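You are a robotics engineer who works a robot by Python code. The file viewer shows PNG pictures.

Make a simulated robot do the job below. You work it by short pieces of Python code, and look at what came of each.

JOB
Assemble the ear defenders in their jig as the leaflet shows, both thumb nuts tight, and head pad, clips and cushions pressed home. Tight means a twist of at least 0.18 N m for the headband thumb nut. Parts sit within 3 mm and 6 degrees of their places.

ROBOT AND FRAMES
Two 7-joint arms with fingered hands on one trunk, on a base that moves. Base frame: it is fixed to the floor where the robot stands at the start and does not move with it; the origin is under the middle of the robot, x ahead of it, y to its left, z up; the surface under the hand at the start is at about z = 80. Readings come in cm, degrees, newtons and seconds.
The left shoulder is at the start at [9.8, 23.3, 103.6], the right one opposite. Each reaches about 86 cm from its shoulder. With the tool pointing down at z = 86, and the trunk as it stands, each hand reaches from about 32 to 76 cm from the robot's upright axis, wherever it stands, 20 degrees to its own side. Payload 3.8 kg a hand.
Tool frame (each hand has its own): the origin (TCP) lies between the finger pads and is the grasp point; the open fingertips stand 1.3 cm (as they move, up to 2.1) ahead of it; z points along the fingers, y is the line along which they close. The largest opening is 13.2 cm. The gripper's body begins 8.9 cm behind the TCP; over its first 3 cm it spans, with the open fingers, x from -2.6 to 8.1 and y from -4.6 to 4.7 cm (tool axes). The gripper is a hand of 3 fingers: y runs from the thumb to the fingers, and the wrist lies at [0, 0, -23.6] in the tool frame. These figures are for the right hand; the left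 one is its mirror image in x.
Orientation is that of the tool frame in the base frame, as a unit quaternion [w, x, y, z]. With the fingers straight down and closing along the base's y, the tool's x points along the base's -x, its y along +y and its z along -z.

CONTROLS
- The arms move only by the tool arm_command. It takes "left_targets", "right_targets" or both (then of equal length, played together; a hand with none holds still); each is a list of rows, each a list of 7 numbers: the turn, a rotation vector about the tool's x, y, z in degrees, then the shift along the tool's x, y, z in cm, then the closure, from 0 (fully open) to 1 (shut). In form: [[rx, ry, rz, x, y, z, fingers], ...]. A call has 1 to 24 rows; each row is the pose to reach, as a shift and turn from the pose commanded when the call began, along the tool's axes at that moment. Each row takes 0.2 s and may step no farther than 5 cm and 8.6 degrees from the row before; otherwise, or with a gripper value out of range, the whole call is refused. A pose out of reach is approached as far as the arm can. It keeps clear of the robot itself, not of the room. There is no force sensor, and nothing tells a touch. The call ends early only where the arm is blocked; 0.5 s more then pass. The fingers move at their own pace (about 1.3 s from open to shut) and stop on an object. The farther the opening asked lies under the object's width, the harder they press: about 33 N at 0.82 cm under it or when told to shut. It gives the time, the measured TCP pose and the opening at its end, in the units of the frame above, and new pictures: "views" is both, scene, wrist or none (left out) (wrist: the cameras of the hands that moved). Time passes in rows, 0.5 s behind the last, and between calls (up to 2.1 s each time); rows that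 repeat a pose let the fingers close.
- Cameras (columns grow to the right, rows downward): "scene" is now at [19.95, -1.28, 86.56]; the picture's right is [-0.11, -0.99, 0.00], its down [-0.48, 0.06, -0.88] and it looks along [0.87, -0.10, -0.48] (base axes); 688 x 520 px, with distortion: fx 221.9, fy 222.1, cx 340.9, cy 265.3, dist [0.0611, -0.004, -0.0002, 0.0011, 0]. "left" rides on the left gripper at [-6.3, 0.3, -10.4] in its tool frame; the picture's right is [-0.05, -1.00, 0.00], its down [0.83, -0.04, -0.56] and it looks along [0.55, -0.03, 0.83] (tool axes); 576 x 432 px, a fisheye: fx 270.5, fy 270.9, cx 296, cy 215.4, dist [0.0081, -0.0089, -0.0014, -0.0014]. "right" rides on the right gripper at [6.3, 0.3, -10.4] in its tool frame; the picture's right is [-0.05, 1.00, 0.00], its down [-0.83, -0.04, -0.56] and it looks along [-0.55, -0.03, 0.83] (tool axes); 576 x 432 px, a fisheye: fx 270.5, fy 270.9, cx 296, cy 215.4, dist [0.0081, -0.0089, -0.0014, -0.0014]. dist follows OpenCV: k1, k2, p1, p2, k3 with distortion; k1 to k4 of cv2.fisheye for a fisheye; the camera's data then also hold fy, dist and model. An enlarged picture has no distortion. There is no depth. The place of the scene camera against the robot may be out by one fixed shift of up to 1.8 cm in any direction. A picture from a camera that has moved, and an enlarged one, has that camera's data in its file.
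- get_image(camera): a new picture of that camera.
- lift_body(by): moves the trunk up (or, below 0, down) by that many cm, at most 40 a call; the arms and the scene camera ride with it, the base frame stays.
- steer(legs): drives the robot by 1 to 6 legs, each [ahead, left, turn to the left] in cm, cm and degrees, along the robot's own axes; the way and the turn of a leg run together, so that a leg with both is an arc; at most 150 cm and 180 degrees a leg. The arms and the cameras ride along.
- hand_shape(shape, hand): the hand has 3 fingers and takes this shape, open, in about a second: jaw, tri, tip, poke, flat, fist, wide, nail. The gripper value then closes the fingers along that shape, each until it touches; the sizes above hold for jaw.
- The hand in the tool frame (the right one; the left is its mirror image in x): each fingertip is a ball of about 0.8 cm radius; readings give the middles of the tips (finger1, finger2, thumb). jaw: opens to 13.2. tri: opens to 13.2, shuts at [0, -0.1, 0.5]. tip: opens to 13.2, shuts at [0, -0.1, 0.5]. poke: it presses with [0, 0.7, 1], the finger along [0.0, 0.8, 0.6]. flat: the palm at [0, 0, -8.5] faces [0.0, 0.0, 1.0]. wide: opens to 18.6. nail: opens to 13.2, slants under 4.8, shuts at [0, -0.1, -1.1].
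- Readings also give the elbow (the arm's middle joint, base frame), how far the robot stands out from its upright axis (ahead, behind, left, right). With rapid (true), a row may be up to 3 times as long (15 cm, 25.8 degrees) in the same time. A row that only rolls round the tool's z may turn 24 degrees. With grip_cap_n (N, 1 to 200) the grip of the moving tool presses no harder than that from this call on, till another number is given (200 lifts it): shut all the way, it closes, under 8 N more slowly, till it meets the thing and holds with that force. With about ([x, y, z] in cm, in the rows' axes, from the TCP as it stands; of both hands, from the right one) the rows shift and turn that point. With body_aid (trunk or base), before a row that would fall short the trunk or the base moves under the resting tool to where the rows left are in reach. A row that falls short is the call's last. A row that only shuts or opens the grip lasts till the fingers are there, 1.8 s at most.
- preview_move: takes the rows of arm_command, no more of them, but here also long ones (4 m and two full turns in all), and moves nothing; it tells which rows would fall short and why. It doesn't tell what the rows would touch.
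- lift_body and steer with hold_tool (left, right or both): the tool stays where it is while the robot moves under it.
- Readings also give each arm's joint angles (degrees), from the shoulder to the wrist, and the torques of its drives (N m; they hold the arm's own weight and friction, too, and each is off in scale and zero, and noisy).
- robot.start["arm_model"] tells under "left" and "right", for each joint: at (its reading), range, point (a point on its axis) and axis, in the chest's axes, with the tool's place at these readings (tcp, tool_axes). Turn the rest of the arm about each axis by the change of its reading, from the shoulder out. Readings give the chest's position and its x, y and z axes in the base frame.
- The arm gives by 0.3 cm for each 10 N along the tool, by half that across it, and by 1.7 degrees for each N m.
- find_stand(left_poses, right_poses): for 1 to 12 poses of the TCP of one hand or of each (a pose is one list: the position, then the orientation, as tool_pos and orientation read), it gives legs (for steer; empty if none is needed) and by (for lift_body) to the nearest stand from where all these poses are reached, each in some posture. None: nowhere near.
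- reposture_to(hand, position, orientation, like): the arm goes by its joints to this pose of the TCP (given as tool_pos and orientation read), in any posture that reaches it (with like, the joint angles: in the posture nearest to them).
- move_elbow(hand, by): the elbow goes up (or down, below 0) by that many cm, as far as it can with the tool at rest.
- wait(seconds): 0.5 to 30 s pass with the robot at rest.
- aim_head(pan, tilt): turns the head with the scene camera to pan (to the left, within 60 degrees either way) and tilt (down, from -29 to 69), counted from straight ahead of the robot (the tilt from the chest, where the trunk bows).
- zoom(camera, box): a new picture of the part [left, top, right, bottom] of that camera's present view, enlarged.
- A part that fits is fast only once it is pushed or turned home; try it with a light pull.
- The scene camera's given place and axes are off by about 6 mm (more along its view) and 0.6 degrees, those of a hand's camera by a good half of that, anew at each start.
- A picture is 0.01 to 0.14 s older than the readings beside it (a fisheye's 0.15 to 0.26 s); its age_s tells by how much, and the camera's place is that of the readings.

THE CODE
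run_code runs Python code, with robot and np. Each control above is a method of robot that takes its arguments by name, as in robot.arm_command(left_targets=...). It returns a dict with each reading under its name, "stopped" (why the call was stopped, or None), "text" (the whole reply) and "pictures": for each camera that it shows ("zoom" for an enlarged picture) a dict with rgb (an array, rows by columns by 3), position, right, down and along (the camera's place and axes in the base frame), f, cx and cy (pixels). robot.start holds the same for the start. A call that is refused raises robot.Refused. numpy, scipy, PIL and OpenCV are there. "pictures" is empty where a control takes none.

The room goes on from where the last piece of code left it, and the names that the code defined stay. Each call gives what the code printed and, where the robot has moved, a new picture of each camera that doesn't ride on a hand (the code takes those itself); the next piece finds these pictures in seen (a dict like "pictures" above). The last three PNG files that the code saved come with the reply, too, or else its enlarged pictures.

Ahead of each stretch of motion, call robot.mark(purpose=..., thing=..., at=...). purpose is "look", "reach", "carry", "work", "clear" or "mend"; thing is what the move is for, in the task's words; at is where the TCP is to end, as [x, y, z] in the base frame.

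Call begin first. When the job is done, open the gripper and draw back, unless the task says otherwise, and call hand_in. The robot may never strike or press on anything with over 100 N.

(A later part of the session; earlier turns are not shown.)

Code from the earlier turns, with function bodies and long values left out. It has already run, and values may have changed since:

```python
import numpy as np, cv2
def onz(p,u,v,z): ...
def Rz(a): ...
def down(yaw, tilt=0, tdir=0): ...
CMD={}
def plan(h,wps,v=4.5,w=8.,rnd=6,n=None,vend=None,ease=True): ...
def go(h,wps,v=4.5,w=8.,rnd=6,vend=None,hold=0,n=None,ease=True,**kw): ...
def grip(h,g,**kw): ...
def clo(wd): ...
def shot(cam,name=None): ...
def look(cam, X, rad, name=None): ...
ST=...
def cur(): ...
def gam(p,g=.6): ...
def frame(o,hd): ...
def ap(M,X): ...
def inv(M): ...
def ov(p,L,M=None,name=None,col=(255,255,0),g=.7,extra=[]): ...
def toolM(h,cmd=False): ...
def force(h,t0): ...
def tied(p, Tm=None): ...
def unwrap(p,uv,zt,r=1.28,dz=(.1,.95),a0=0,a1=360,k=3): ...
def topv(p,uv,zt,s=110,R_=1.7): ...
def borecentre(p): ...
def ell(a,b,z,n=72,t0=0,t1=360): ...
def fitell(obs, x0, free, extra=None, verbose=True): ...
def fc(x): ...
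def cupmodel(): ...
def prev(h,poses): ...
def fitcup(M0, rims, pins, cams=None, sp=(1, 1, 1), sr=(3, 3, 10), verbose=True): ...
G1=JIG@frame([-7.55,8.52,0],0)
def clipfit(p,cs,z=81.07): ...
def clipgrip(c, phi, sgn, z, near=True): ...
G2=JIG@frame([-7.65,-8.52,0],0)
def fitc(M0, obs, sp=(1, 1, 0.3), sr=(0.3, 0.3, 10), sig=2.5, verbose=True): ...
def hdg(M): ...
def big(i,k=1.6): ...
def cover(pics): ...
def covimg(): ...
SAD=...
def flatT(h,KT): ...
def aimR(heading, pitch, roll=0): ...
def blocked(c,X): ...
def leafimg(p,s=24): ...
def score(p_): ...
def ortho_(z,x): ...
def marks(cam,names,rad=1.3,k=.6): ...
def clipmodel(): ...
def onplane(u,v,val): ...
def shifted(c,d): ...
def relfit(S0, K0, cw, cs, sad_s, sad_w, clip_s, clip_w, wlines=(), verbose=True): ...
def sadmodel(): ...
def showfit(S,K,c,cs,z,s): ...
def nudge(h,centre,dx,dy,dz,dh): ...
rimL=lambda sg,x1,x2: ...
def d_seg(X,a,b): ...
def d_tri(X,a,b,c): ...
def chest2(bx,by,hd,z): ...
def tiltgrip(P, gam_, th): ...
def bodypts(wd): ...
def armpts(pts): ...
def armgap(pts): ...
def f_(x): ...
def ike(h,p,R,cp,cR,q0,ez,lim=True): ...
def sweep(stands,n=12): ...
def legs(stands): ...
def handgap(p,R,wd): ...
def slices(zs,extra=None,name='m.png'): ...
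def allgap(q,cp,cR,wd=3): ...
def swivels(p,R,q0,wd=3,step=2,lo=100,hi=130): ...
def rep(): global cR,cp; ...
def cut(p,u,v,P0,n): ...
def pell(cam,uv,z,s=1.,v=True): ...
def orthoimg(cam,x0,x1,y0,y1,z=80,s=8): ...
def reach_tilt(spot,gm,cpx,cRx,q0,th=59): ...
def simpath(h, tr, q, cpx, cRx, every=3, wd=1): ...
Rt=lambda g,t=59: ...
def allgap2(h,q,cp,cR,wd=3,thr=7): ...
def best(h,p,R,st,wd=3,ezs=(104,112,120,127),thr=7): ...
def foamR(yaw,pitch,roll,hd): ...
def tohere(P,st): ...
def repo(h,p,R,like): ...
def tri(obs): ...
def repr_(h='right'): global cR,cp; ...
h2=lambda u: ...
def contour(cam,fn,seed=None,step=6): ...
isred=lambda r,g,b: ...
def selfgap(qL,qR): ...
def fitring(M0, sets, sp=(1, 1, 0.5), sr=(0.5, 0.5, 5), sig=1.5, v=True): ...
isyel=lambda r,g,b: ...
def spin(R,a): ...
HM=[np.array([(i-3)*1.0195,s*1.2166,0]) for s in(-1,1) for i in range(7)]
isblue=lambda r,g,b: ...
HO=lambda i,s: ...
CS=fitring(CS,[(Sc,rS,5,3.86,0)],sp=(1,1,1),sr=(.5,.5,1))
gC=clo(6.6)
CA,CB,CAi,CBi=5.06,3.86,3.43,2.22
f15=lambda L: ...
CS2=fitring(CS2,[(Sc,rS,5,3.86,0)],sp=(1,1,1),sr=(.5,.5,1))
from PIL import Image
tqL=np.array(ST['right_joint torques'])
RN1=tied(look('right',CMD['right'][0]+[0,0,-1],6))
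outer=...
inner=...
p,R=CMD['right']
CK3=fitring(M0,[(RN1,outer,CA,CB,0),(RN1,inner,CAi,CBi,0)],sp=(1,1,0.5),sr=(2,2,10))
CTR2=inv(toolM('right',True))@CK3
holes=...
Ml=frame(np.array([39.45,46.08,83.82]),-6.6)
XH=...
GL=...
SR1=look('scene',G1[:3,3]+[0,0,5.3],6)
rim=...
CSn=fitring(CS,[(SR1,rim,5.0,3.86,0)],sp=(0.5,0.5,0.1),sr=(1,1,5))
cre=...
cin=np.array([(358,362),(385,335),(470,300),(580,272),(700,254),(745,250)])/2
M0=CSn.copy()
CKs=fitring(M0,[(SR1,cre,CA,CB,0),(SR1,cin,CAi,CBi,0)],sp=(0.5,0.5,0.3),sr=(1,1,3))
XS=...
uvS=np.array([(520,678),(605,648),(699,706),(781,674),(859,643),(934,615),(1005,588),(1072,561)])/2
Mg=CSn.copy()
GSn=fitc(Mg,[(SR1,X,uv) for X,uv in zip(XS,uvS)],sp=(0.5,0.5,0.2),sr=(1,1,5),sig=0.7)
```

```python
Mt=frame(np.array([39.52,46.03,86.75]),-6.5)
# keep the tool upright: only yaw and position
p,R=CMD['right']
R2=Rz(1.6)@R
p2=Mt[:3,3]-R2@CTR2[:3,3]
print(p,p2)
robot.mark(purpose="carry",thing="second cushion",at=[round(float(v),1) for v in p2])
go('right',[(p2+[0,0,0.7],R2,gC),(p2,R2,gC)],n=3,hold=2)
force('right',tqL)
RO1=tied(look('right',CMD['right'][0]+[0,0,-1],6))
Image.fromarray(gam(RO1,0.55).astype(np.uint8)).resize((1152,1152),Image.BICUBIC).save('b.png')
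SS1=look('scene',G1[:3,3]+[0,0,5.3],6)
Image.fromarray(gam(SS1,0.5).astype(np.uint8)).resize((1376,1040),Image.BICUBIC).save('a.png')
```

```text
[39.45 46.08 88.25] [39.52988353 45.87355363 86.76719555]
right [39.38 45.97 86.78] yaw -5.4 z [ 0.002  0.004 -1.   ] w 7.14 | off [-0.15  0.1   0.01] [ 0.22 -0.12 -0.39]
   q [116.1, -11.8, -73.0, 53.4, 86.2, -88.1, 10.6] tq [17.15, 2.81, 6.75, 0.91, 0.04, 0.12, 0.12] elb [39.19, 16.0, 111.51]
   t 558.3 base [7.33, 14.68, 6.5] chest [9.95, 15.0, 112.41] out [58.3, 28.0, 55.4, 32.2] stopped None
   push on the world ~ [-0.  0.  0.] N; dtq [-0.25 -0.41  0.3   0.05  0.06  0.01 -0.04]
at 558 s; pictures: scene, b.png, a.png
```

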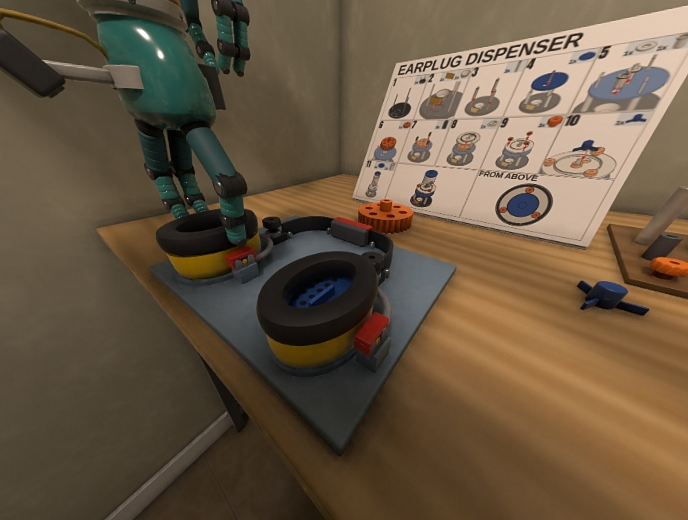

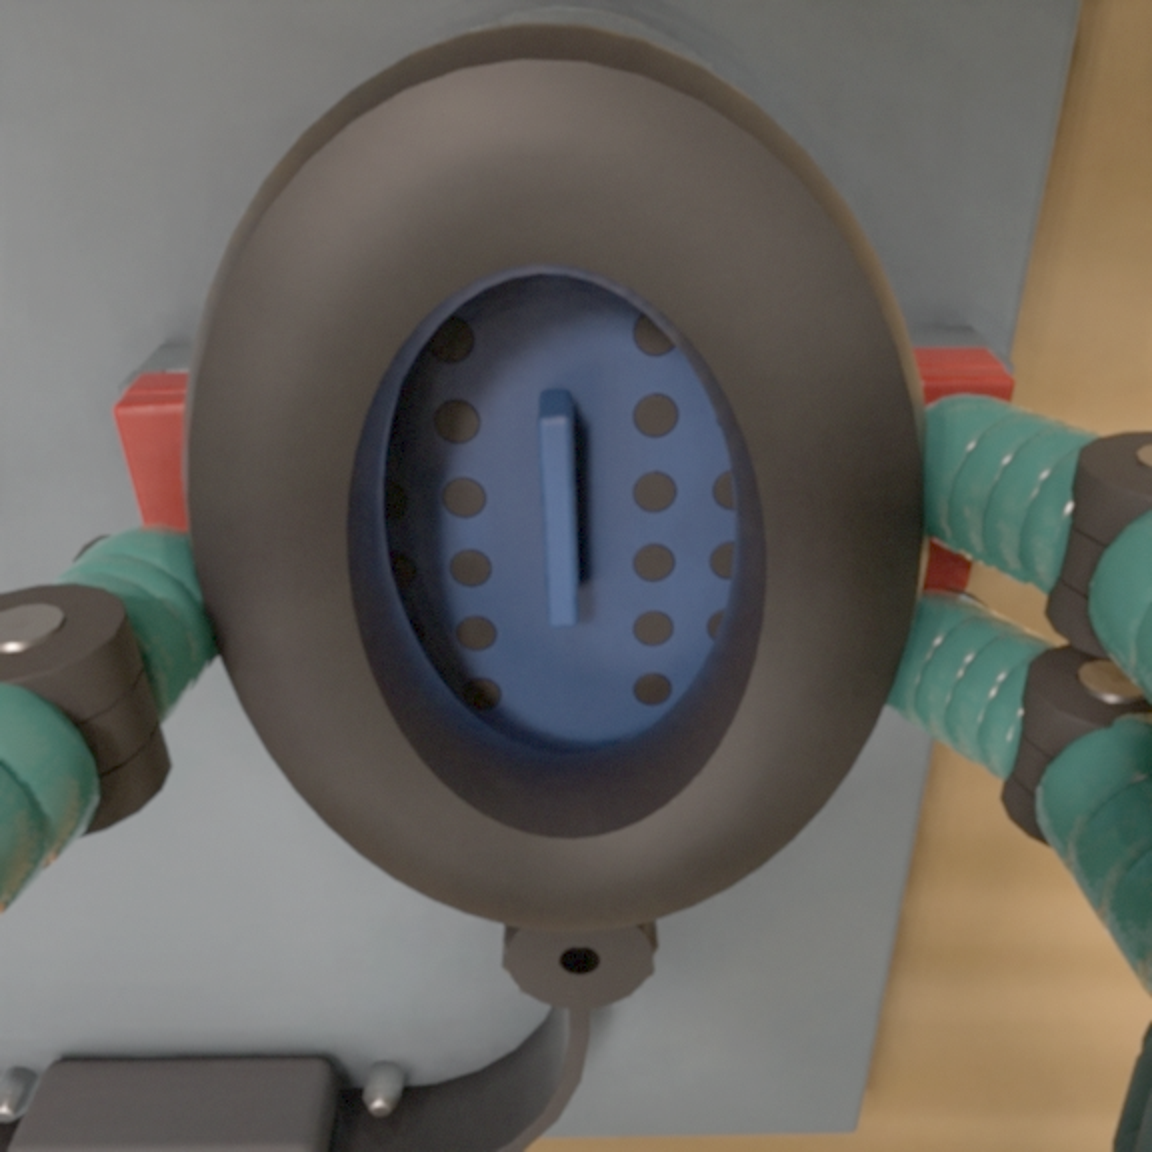

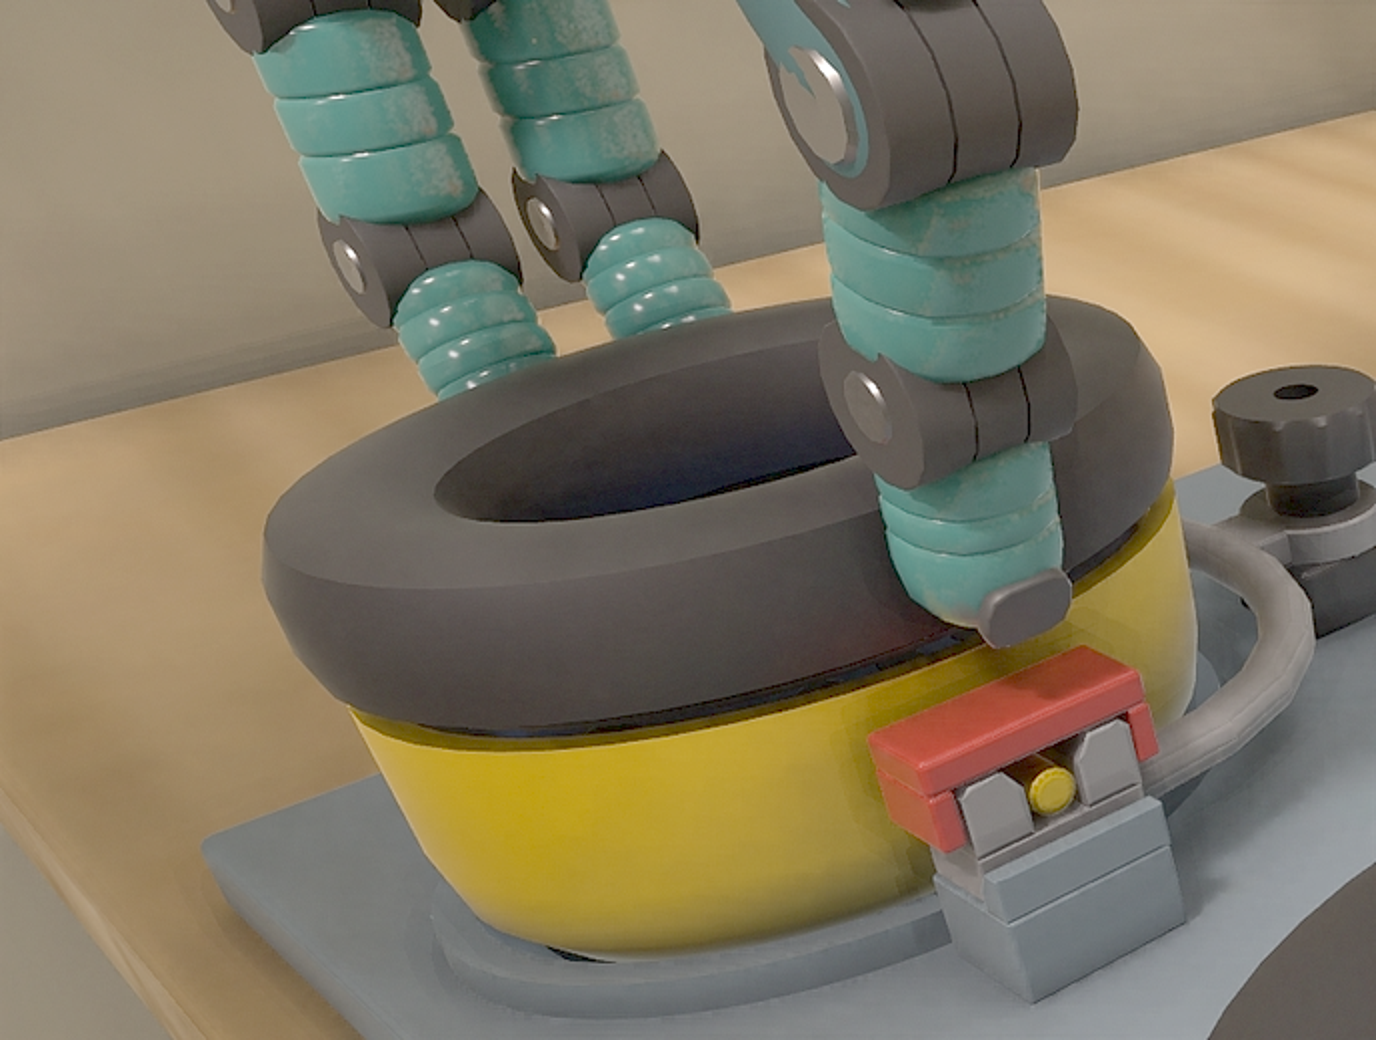

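```python
holes=np.array([(457,421),(464,497),(470,567),(476,633),(482,693),(655,415),(655,492),(654,562),(653,628),(652,689)])/2
GL2=fitc(GL,[(RO1,X,uv) for X,uv in zip(XH,holes)],sp=(1,1,0.1),sr=(0.3,0.3,10),sig=0.7)
Ck=toolM('right',True)@CTR2
print(np.round(ap(inv(GL2),Ck[:3,3]),2), hdg(Ck[:3,0]) if callable(hdg) else '')
ov(RO1,[ell(CA,CB,0),ell(CAi,CBi,0)],Ck,'a.png')
rim=np.array([(358,724),(410,745),(480,751),(560,750),(660,740),(760,720),(860,692),(960,656),(1080,595),(1130,556),(1165,520),(1177,492)])/2
CSm=fitring(CSn,[(SS1,rim,5.0,3.86,0)],sp=(0.1,0.1,0.05),sr=(0.2,0.2,0.3))
cre=np.array([(265,545),(285,570),(340,585),(420,590),(520,586),(640,572),(760,550),(860,522),(1080,428),(1120,395),(1143,360)])/2
cin=np.array([(434,492),(462,460),(540,418),(640,383),(740,357),(815,346)])/2
M0=CSm.copy(); M0[:3,3]+=[0,0,2.05]
CKs=fitring(M0,[(SS1,cre,CA,CB,0),(SS1,cin,CAi,CBi,0)],sp=(0.3,0.3,0.15),sr=(1,1,1))
print(np.round(CKs[:3,3]-CSm[:3,3],2))
```

```text
fit [ 0.05  0.   -0.   -0.    0.1   0.25] +- [0.02 0.01 0.04 0.28 0.27 0.19] res [0.2 0.1 0.3 0.3 0.3 0.2 0.4 0.3 0.2 0.1] -> [39.56 46.01 83.98] hd -5.9
Traceback (most recent call last):
  File "code401", line 4, in <module>
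    print(np.round(ap(inv(GL2),Ck[:3,3]),2), hdg(Ck[:3,0]) if callable(hdg) else '')
                                             ~~~^^^^^^^^^^
  File "code194", line 12, in hdg
    def hdg(M): return float(np.degrees(np.arctan2(M[1,0],M[0,0])))
                                                   ~^^^^^
IndexError: too many indices for array: array is 1-dimensional, but 2 were indexed
at 558 s; pictures: none, as the robot has not moved
```

```python
print(np.round(ap(inv(GL2),Ck[:3,3]),2), hdg(Ck))
outer=np.array([(548,59),(470,72),(390,105),(320,160),(255,235),(213,325),(193,425),(190,515),(207,615),(252,730),(320,825),(410,890),(505,923),(655,917),(750,868),(838,780),(893,680),(921,560),(923,460),(900,337),(852,238),(778,157),(698,100),(620,67)])/2
inner=np.array([(545,266),(487,279),(432,320),(387,378),(357,462),(348,550),(361,650),(395,733),(446,793),(510,827),(570,838),(640,822),(700,772),(743,700),(765,610),(765,520),(742,430),(703,356),(650,302),(595,274)])/2
Ck2=fitring(Ck,[(RO1,outer,CA,CB,0),(RO1,inner,CAi,CBi,0)],sp=(1,1,0.1),sr=(0.5,0.5,10))
print(np.round(ap(inv(GL2),Ck2[:3,3]),2), hdg(Ck2))
rim=np.array([(358,724),(410,745),(480,751),(560,750),(660,740),(760,720),(860,692),(960,656),(1080,595),(1130,556),(1165,520),(1177,492)])/2
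CSm=fitring(CSn,[(SS1,rim,5.0,3.86,0)],sp=(0.1,0.1,0.05),sr=(0.2,0.2,0.3))
cre=np.array([(265,545),(285,570),(340,585),(420,590),(520,586),(640,572),(760,550),(860,522),(1080,428),(1120,395),(1143,360)])/2
cin=np.array([(434,492),(462,460),(540,418),(640,383),(740,357),(815,346)])/2
M0=CSm.copy(); M0[:3,3]+=[0,0,2.05]
CKs=fitring(M0,[(SS1,cre,CA,CB,0),(SS1,cin,CAi,CBi,0)],sp=(0.3,0.3,0.15),sr=(1,1,1))
print(np.round(CKs[:3,3]-CSm[:3,3],2))
```

```text
[-0.06  0.01  2.77] -6.514222367152492
ring [39.52 46.04 86.76] hd -6.5 tilt [-0.1  0. ] +- [0.01 0.01 0.03 0.46 0.32 0.55] rms 1.0
[-0.06  0.02  2.78] -6.484720804502137
ring [40.   47.25 85.21] hd -7.7 tilt [ 0. -0.] +- [0.03 0.07 0.04 0.2  0.19 0.3 ] rms 0.8
ring [40.02 47.35 87.21] hd -7.5 tilt [1.3 0.1] +- [0.04 0.14 0.06 0.32 0.33 0.98] rms 0.7
[0.02 0.1  2.  ]
at 558 s; pictures: none, as the robot has not moved
```

```python
p,R=CMD['right']
pN2=np.array([p[0]+0.02,p[1]-0.03,86.25]); RN2=R
robot.mark(purpose="work",thing="second cushion",at=[round(float(v),1) for v in pN2])
go('right',[(pN2,R,gC)],n=2,hold=1)
force('right',tqL)
print(ST['right_gripper_width'],ST['right_fingertips'])
ST1=look('scene',G1[:3,3]+[0,0,5.3],6)
Image.fromarray(gam(ST1,0.5).astype(np.uint8)).resize((1376,1040),Image.BICUBIC).save('a.png')
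```

```text
right [39.47 45.9  86.2 ] yaw -5.4 z [ 0.002  0.004 -1.   ] w 7.13 | off [-0.08  0.06 -0.05] [ 0.22 -0.12 -0.39]
   q [115.5, -11.8, -73.4, 53.5, 85.9, -87.8, 10.5] tq [17.77, 2.18, 6.36, -0.13, 0.08, -0.07, 0.11] elb [39.15, 15.76, 111.11]
   t 559.0 base [7.33, 14.68, 6.5] chest [9.94, 14.99, 112.42] out [58.3, 28.0, 55.4, 32.2] stopped None
   push on the world ~ [-0. -1. -0.] N; dtq [ 0.37 -1.04 -0.09 -0.99  0.1  -0.18 -0.05]
7.13 [[1.24, 4.27, 0.47], [-1.16, 4.24, 0.5], [0.07, -4.55, 0.42]]
at 559 s; pictures: scene, a.png
```

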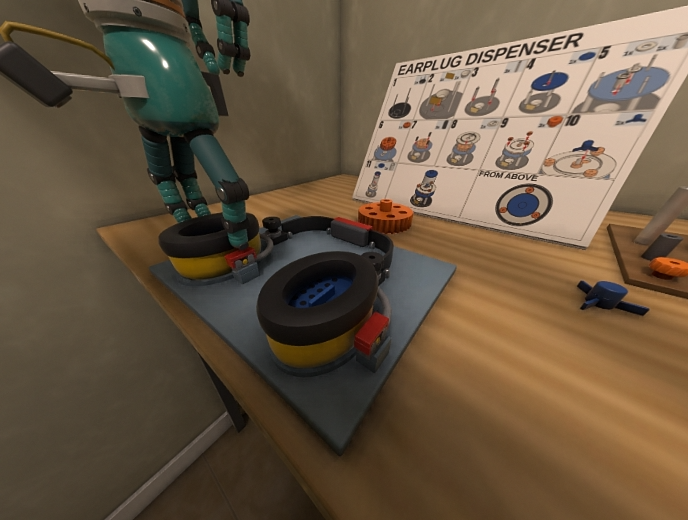

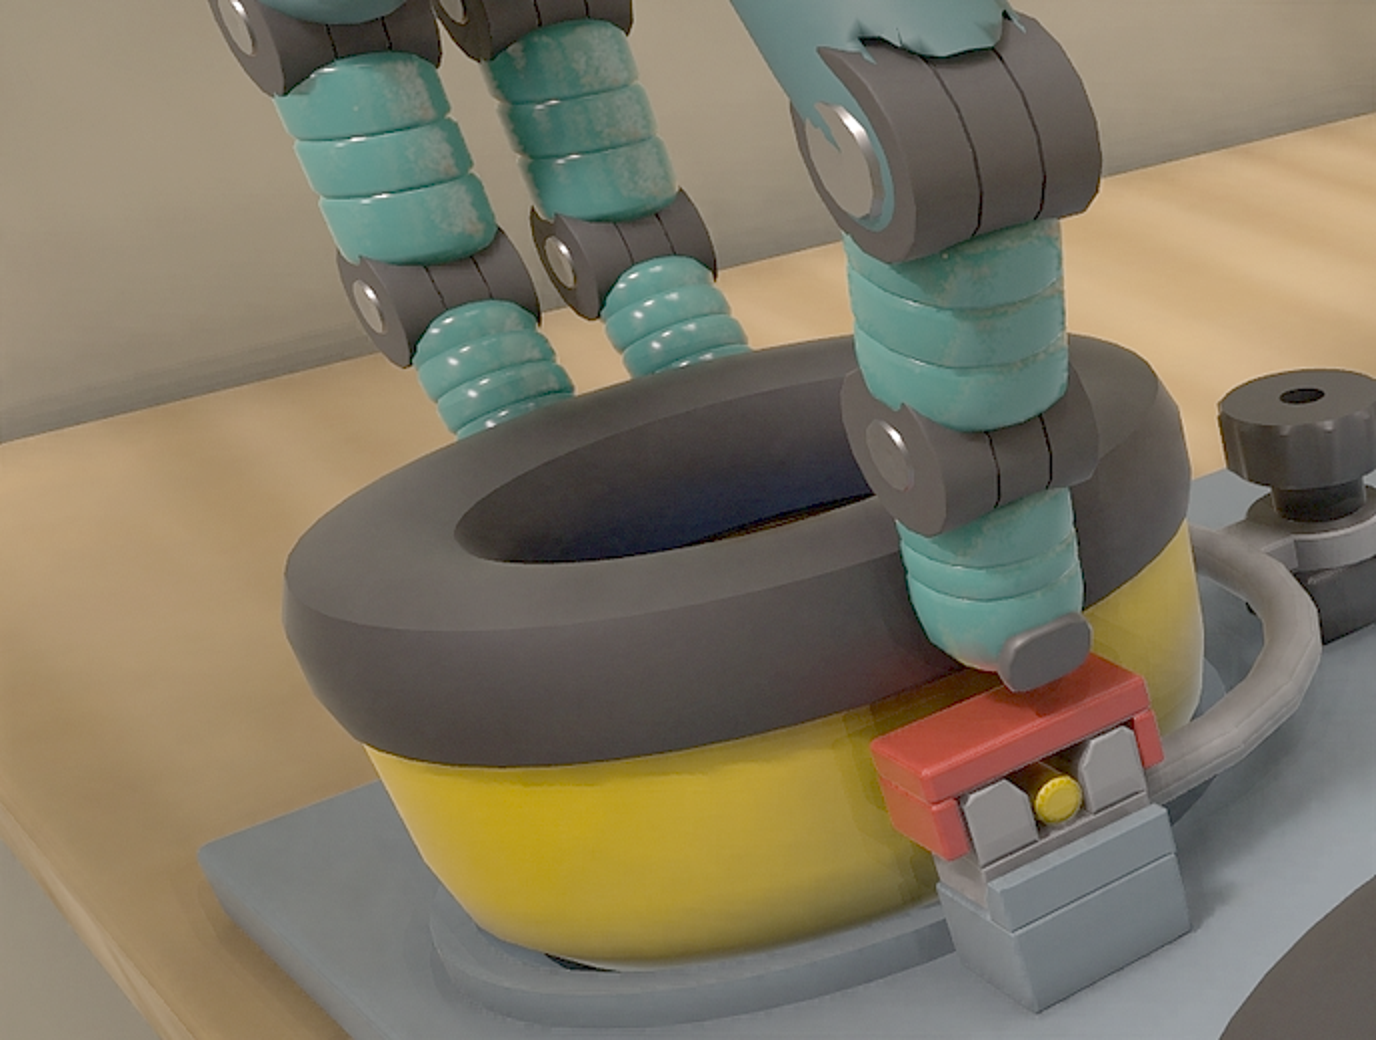

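```python
robot.mark(purpose="work",thing="second cushion",at=[39.5,45.8,85.2])
go('right',[(pN2+[0,0,-0.05],RN2,gC),(pN2+[0,0,-0.85],RN2,gC)],n=4,hold=1,grip_cap_n=30)
force('right',tqL)
print(ST['right_gripper_width'],ST['right_fingertips'])
ST2=look('scene',G1[:3,3]+[0,0,5.3],6)
Image.fromarray(gam(ST2,0.5).astype(np.uint8)).resize((1376,1040),Image.BICUBIC).save('a.png')
```

```text
right [39.39 46.02 86.1 ] yaw -5.3 z [ 0.004  0.008 -1.   ] w 6.95 | off [-0.16  0.18  0.7 ] [ 0.45 -0.25 -0.27]
   q [115.3, -12.0, -73.4, 53.1, 85.5, -87.6, 10.4] tq [10.38, 0.19, 1.87, 1.35, 0.5, -0.07, 0.19] elb [38.97, 16.18, 111.06]
   t 560.3 base [7.33, 14.68, 6.5] chest [9.8, 15.02, 112.47] out [58.2, 28.0, 55.3, 32.2] stopped None
   push on the world ~ [ -2.  -1. -19.] N; dtq [-7.02 -3.03 -4.58  0.49  0.52 -0.18  0.03]
6.95 [[1.24, 4.27, 0.47], [-1.16, 4.24, 0.5], [0.07, -4.55, 0.42]]
at 560 s; pictures: scene, a.png
```

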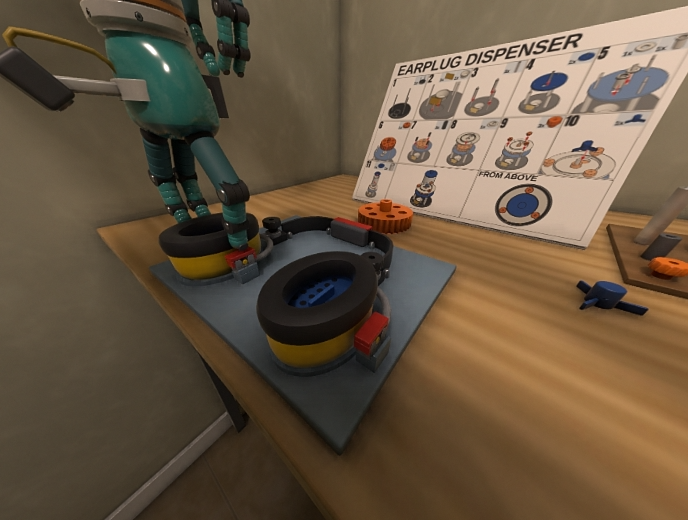

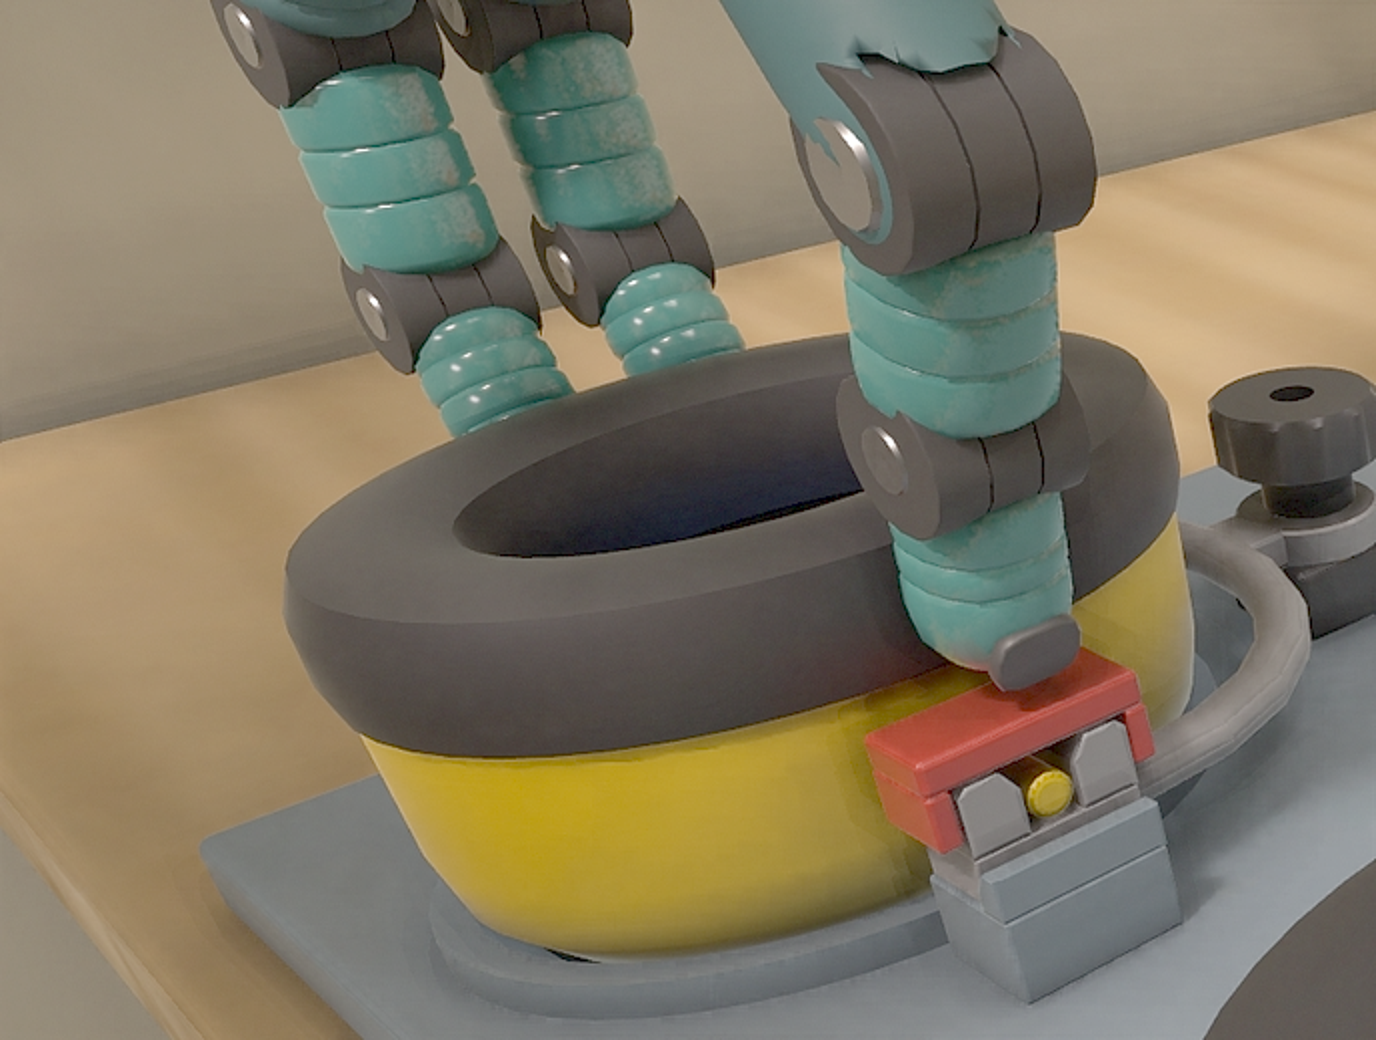

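```python
go('right',[(pN2+[0,0,-1.15],RN2,gC)],n=2)
force('right',tqL)
ST3=look('scene',G1[:3,3]+[0,0,4.5],6.5)
robot.mark(purpose="work",thing="second cushion",at=[39.5,45.8,86.5])
go('right',[(pN2+[0,0,0.28],RN2,gC)],n=4,hold=1)
force('right',tqL)
ST4=look('scene',G1[:3,3]+[0,0,4.5],6.5)
Image.fromarray(np.hstack([gam(ST3,0.6),gam(ST4,0.6)]).astype(np.uint8)).save('a.png')
```

```text
right [39.41 46.05 86.05] yaw -5.3 z [ 0.004  0.008 -1.   ] w 6.94 | off [-0.14  0.21  0.95] [ 0.45 -0.25 -0.27]
   q [115.3, -12.2, -73.4, 52.7, 85.5, -87.5, 10.2] tq [8.87, -0.29, 0.85, -0.28, -0.04, 0.17, 0.06] elb [38.87, 16.19, 111.11]
   t 560.9 base [7.32, 14.68, 6.5] chest [9.75, 14.98, 112.48] out [58.2, 28.0, 55.3, 32.3] stopped None
   push on the world ~ [  0.   0. -24.] N; dtq [-8.53 -3.51 -5.6  -1.14 -0.02  0.06 -0.1 ]
right [39.35 45.85 86.44] yaw -5.4 z [ 0.004  0.004 -1.   ] w 7.0 | off [-0.2   0.01 -0.09] [ 0.22 -0.24 -0.39]
   q [115.6, -11.8, -72.8, 53.5, 85.6, -88.2, 10.6] tq [18.44, 2.83, 7.13, 0.61, 0.1, 0.02, 0.16] elb [38.97, 16.2, 111.09]
   t 561.9 base [7.32, 14.68, 6.5] chest [9.84, 15.07, 112.46] out [58.3, 28.0, 55.4, 32.2] stopped None
   push on the world ~ [-0. -0.  3.] N; dtq [ 1.04 -0.39  0.68 -0.25  0.12 -0.09  0.  ]
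at 562 s; pictures: scene, a.png
```

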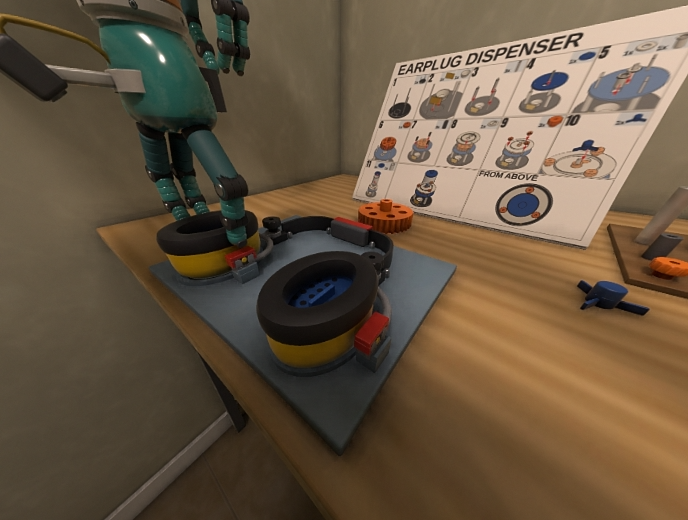

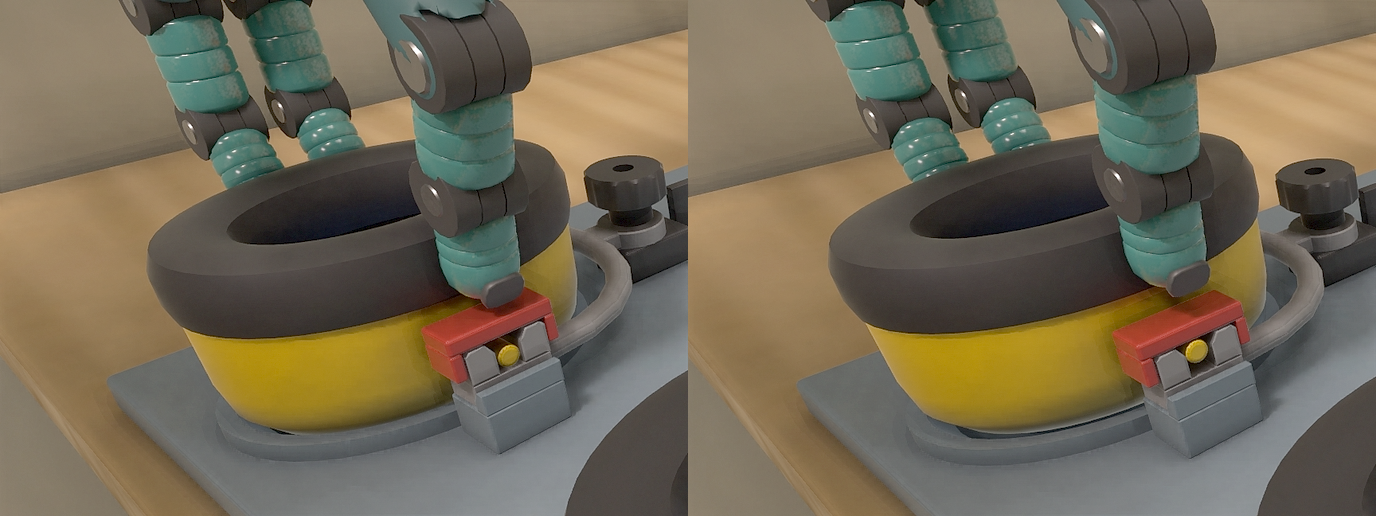

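```python
go('right',[(pN2+[0,0,-0.1],RN2,gC)],n=2)
force('right',tqL)
robot.mark(purpose="clear",thing="second cushion",at=[41,35,101])
grip('right',clo(9.4),grip_cap_n=200)
gO=clo(9.4)
W=[(pN2+[0,0,5.5],RN2,gO),(np.array([41,35,101.]),down(-6.6),clo(11))]
cp,cR=cur()
r=simpath('right',plan('right',W),ST['right_joint angles'],cp,cR,every=2,wd=11); print(selfgap(ST['left_joint angles'],r))
go('right',W,v=4,hold=2)
F0=shot('right','a.png')
F1=look('right',np.array([43,37,83]),17,'b.png')
F2=look('scene',np.array([42,37,83]),15,'c.png')
```

```text
right [39.49 45.86 86.32] yaw -5.4 z [ 0.004  0.004 -1.   ] w 6.98 | off [-0.06  0.02  0.17] [ 0.22 -0.24 -0.39]
   q [115.3, -11.9, -73.1, 53.4, 85.4, -88.0, 10.6] tq [17.38, 1.51, 6.75, 0.61, 0.02, 0.07, 0.13] elb [39.27, 16.32, 110.97]
   t 562.6 base [7.33, 14.68, 6.5] chest [9.85, 15.07, 112.47] out [58.3, 28.0, 55.4, 32.2] stopped None
   push on the world ~ [-0. -0. -0.] N; dtq [-0.02 -1.71  0.3  -0.25  0.04 -0.04 -0.03]
right [39.41 45.88 86.1 ] yaw -5.4 z [ 0.004  0.004 -1.   ] w 8.92 | off [-0.14  0.04 -0.05] [ 0.22 -0.24 -0.39]
   q [116.0, -11.9, -74.6, 53.1, 87.1, -86.9, 10.4] tq [17.84, 2.34, 6.81, 0.34, 0.09, 0.01, 0.11] elb [38.92, 15.98, 111.46]
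   t 567.7 base [7.33, 14.68, 6.5] chest [9.76, 14.99, 112.35] out [58.3, 28.0, 55.4, 32.2] stopped None
[40. 46. 89.] [118. -11. -73.  53.  89. -89.  10.] elb [ 39.  16. 113.] err 0.0 {}
[40. 42. 95.] [121.  -0. -68.  68.  92. -95.  16.] elb [ 43.  12. 116.] err 0.0 {}
[ 41.  36. 100.] [121.  10. -64.  81.  96. -99.  21.] elb [ 45.   7. 118.] err 0.0 {}
[ 41.  35. 101.] [ 121.   12.  -63.   84.   97. -100.   22.] elb [ 46.   6. 119.] err 0.0 {}
12.6
right [ 40.79  35.03 101.  ] yaw -6.8 z [ 0.004 -0.002 -1.   ] w 10.93 | off [-0.21  0.03  0.  ] [-0.13 -0.22 -0.17]
   q [121.0, 12.1, -62.8, 84.3, 96.5, -100.9, 22.7] tq [19.1, 3.24, 8.12, -0.28, 0.07, 0.03, 0.15] elb [45.93, 6.13, 118.61]
   t 569.8 base [7.33, 14.68, 6.5] chest [9.76, 15.0, 112.34] out [58.3, 28.0, 55.4, 31.1] stopped None
at 570 s; pictures: scene, a.png, b.png, c.png
```

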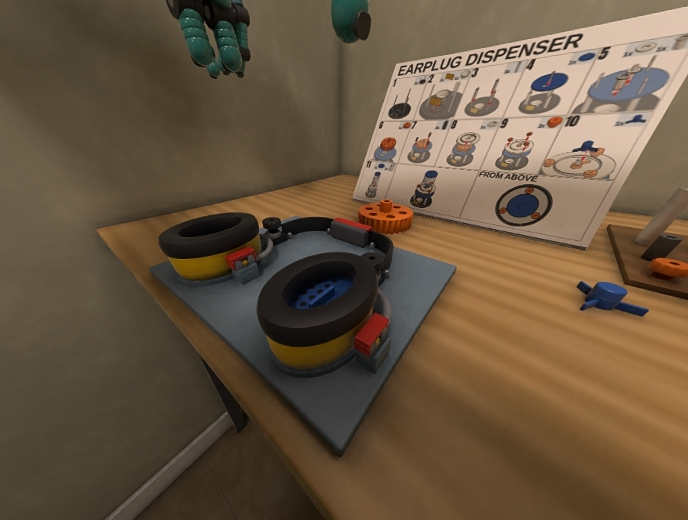

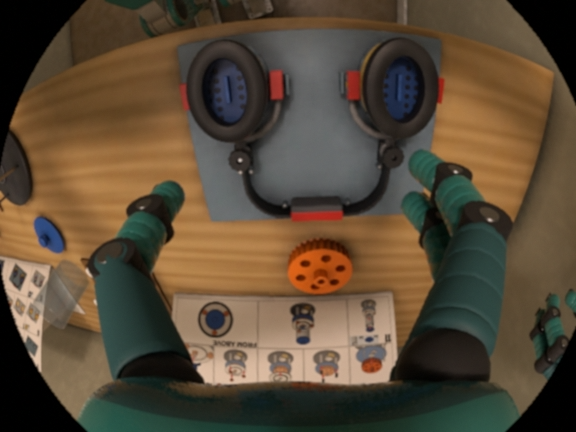

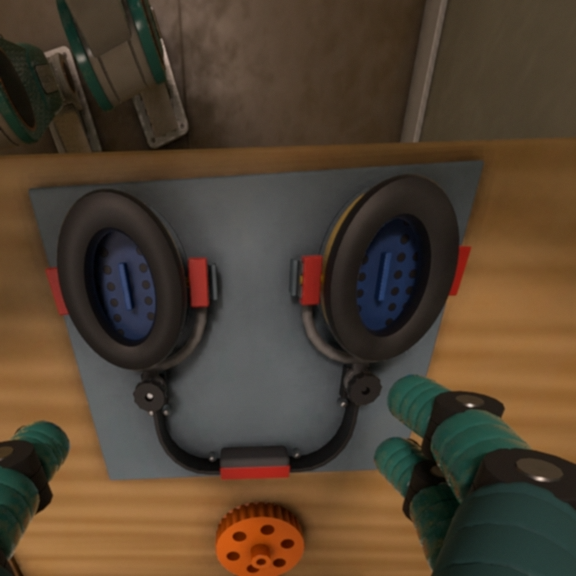

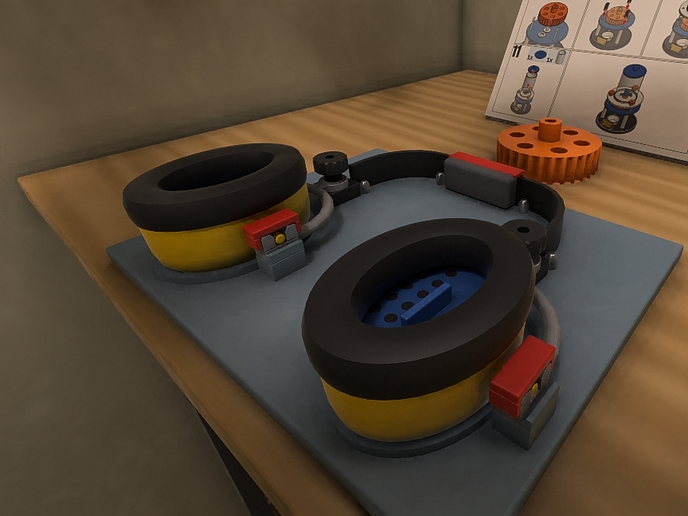

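```python
def tile(ps,name,cols=2,g=0.6):
    ims=[np.array(Image.fromarray(gam(p,g).astype(np.uint8)).resize((600,int(600*p['rgb'].shape[0]/p['rgb'].shape[1])))) for p in ps]
    h=max(i.shape[0] for i in ims)
    ims=[np.pad(i,((0,h-i.shape[0]),(0,0),(0,0))) for i in ims]
    rows=[np.hstack(ims[i:i+cols]) for i in range(0,len(ims),cols)]
    Image.fromarray(np.vstack(rows)).save(name)
NR=onz(F1,150,396,85.0); NL=onz(F1,364,390,85.0); PDc=onz(F1,255,465,83.5)
print(NR,NL,PDc)
tile([look('right',NR-[0,0,1],3.5),look('right',NL-[0,0,1],3.5),look('right',PDc,5.5),look('right',np.array([38.3,37.6,84]),6)],'a.png')
tile([look('scene',NR-[0,0,1.5],3.2),look('scene',NL-[0,0,1.5],3.5),look('scene',PDc-[0,0,1],5.5),look('scene',SAD['Ro'][:3,3]+[0,0,1],3)],'b.png')
tile([look('scene',G1[:3,3]+[0,0,3.5],7),look('scene',G2[:3,3]+[0,0,3.5],7),look('left',G1[:3,3]+[0,0,3.5],8),look('left',np.array([45,37,83]),12)],'c.png')
```

```text
[44.18394498 28.23204331 85.        ] [46.50179566 44.53048221 85.        ] [52.86809368 35.40916639 83.5       ]
at 570 s; pictures: a.png, b.png, c.png
```

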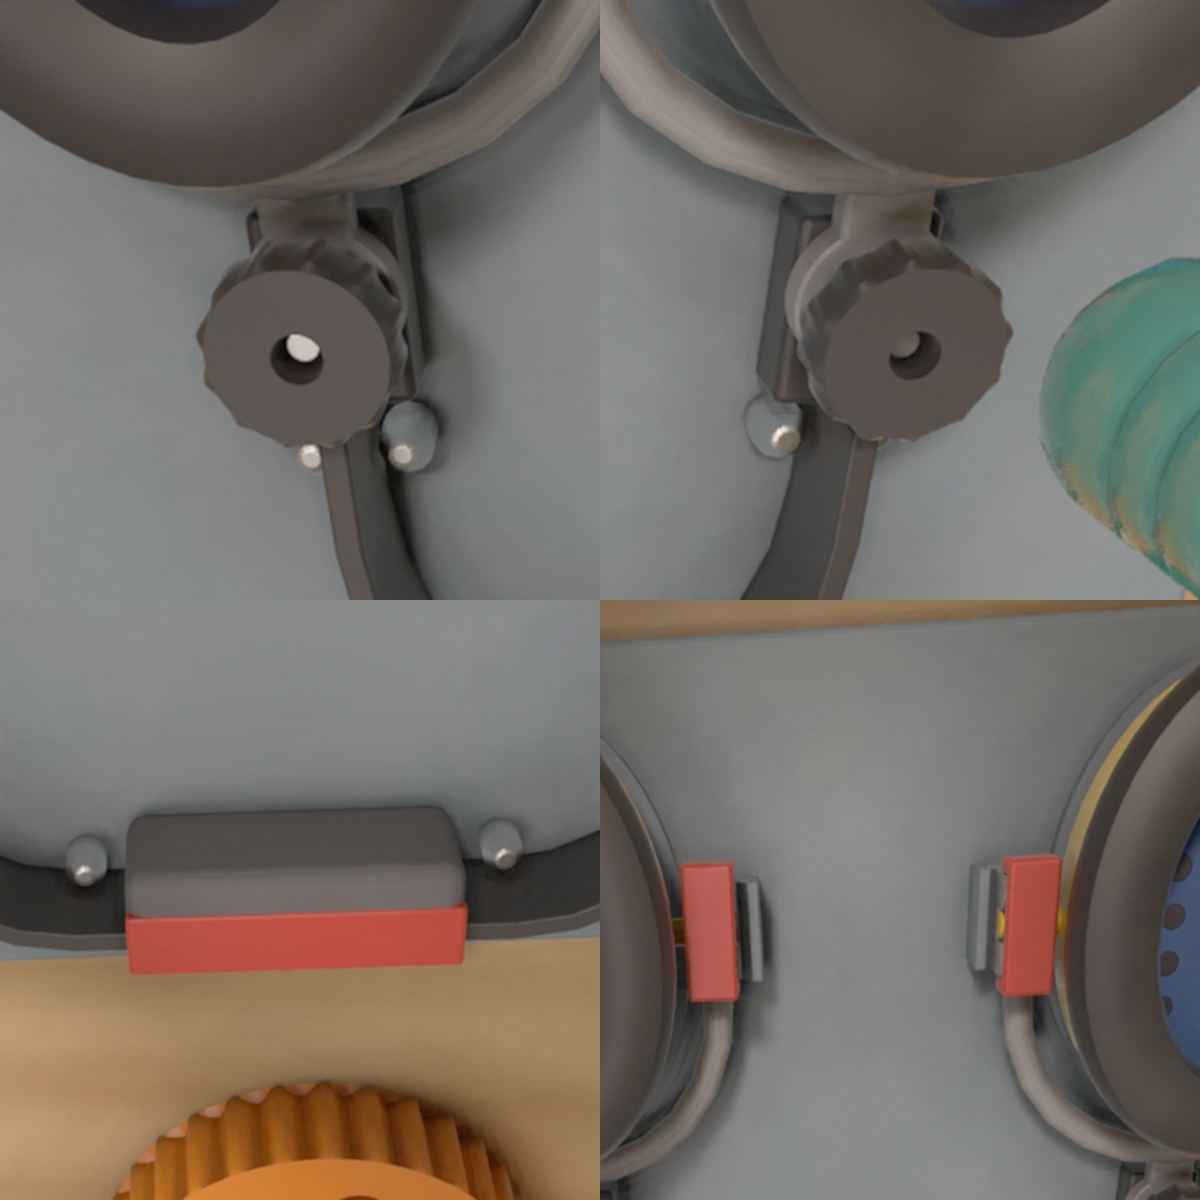

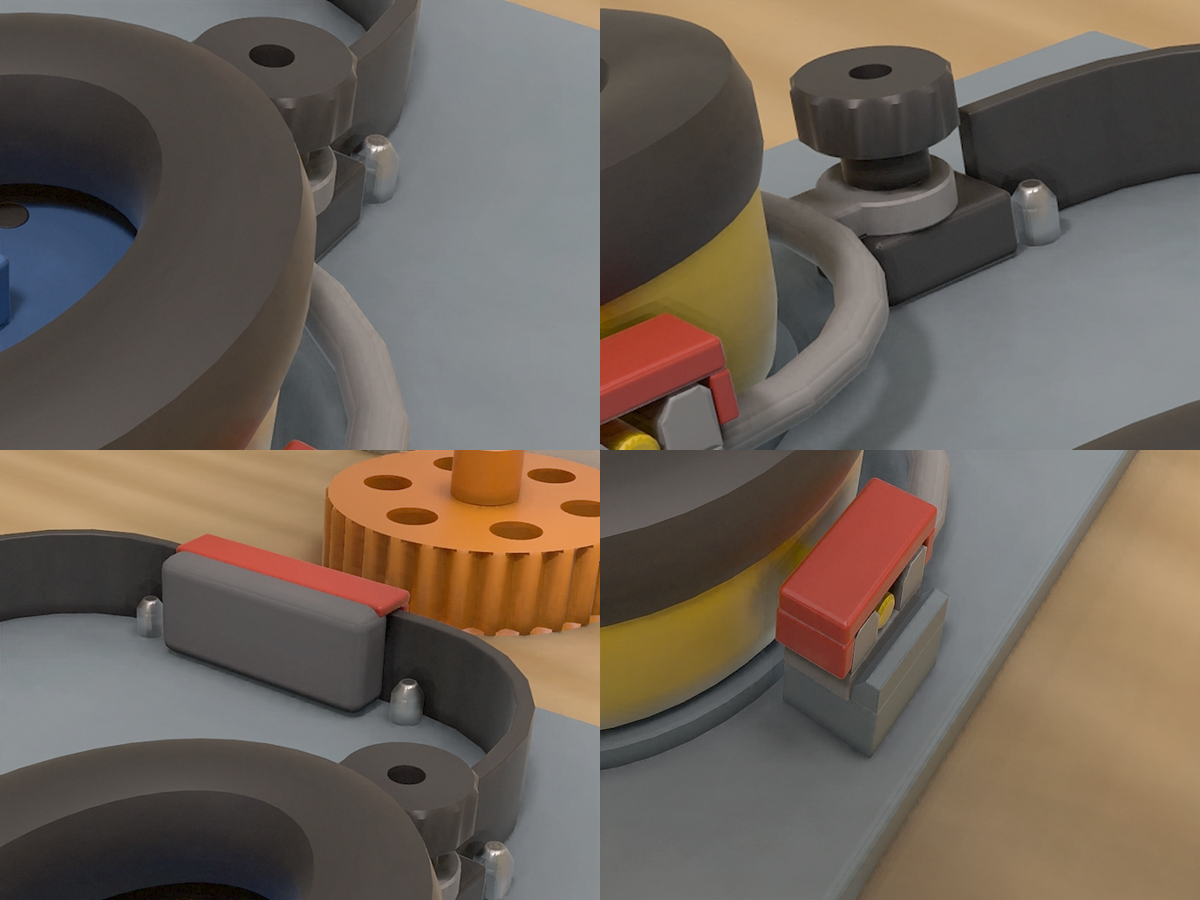

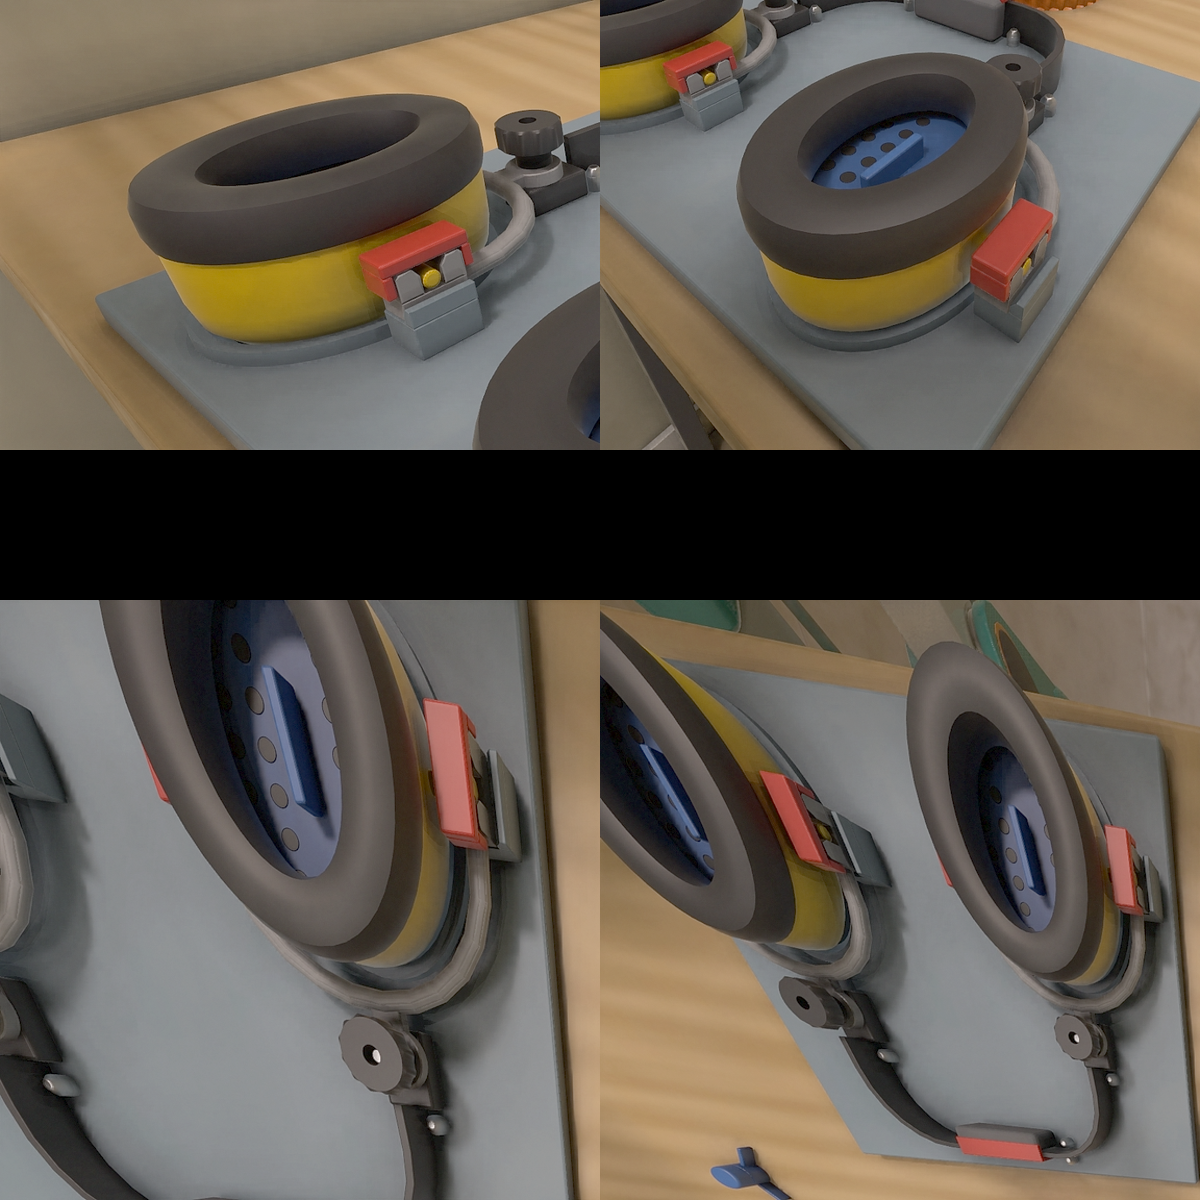

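Request:
hand_in()

```text
Handed in.
```

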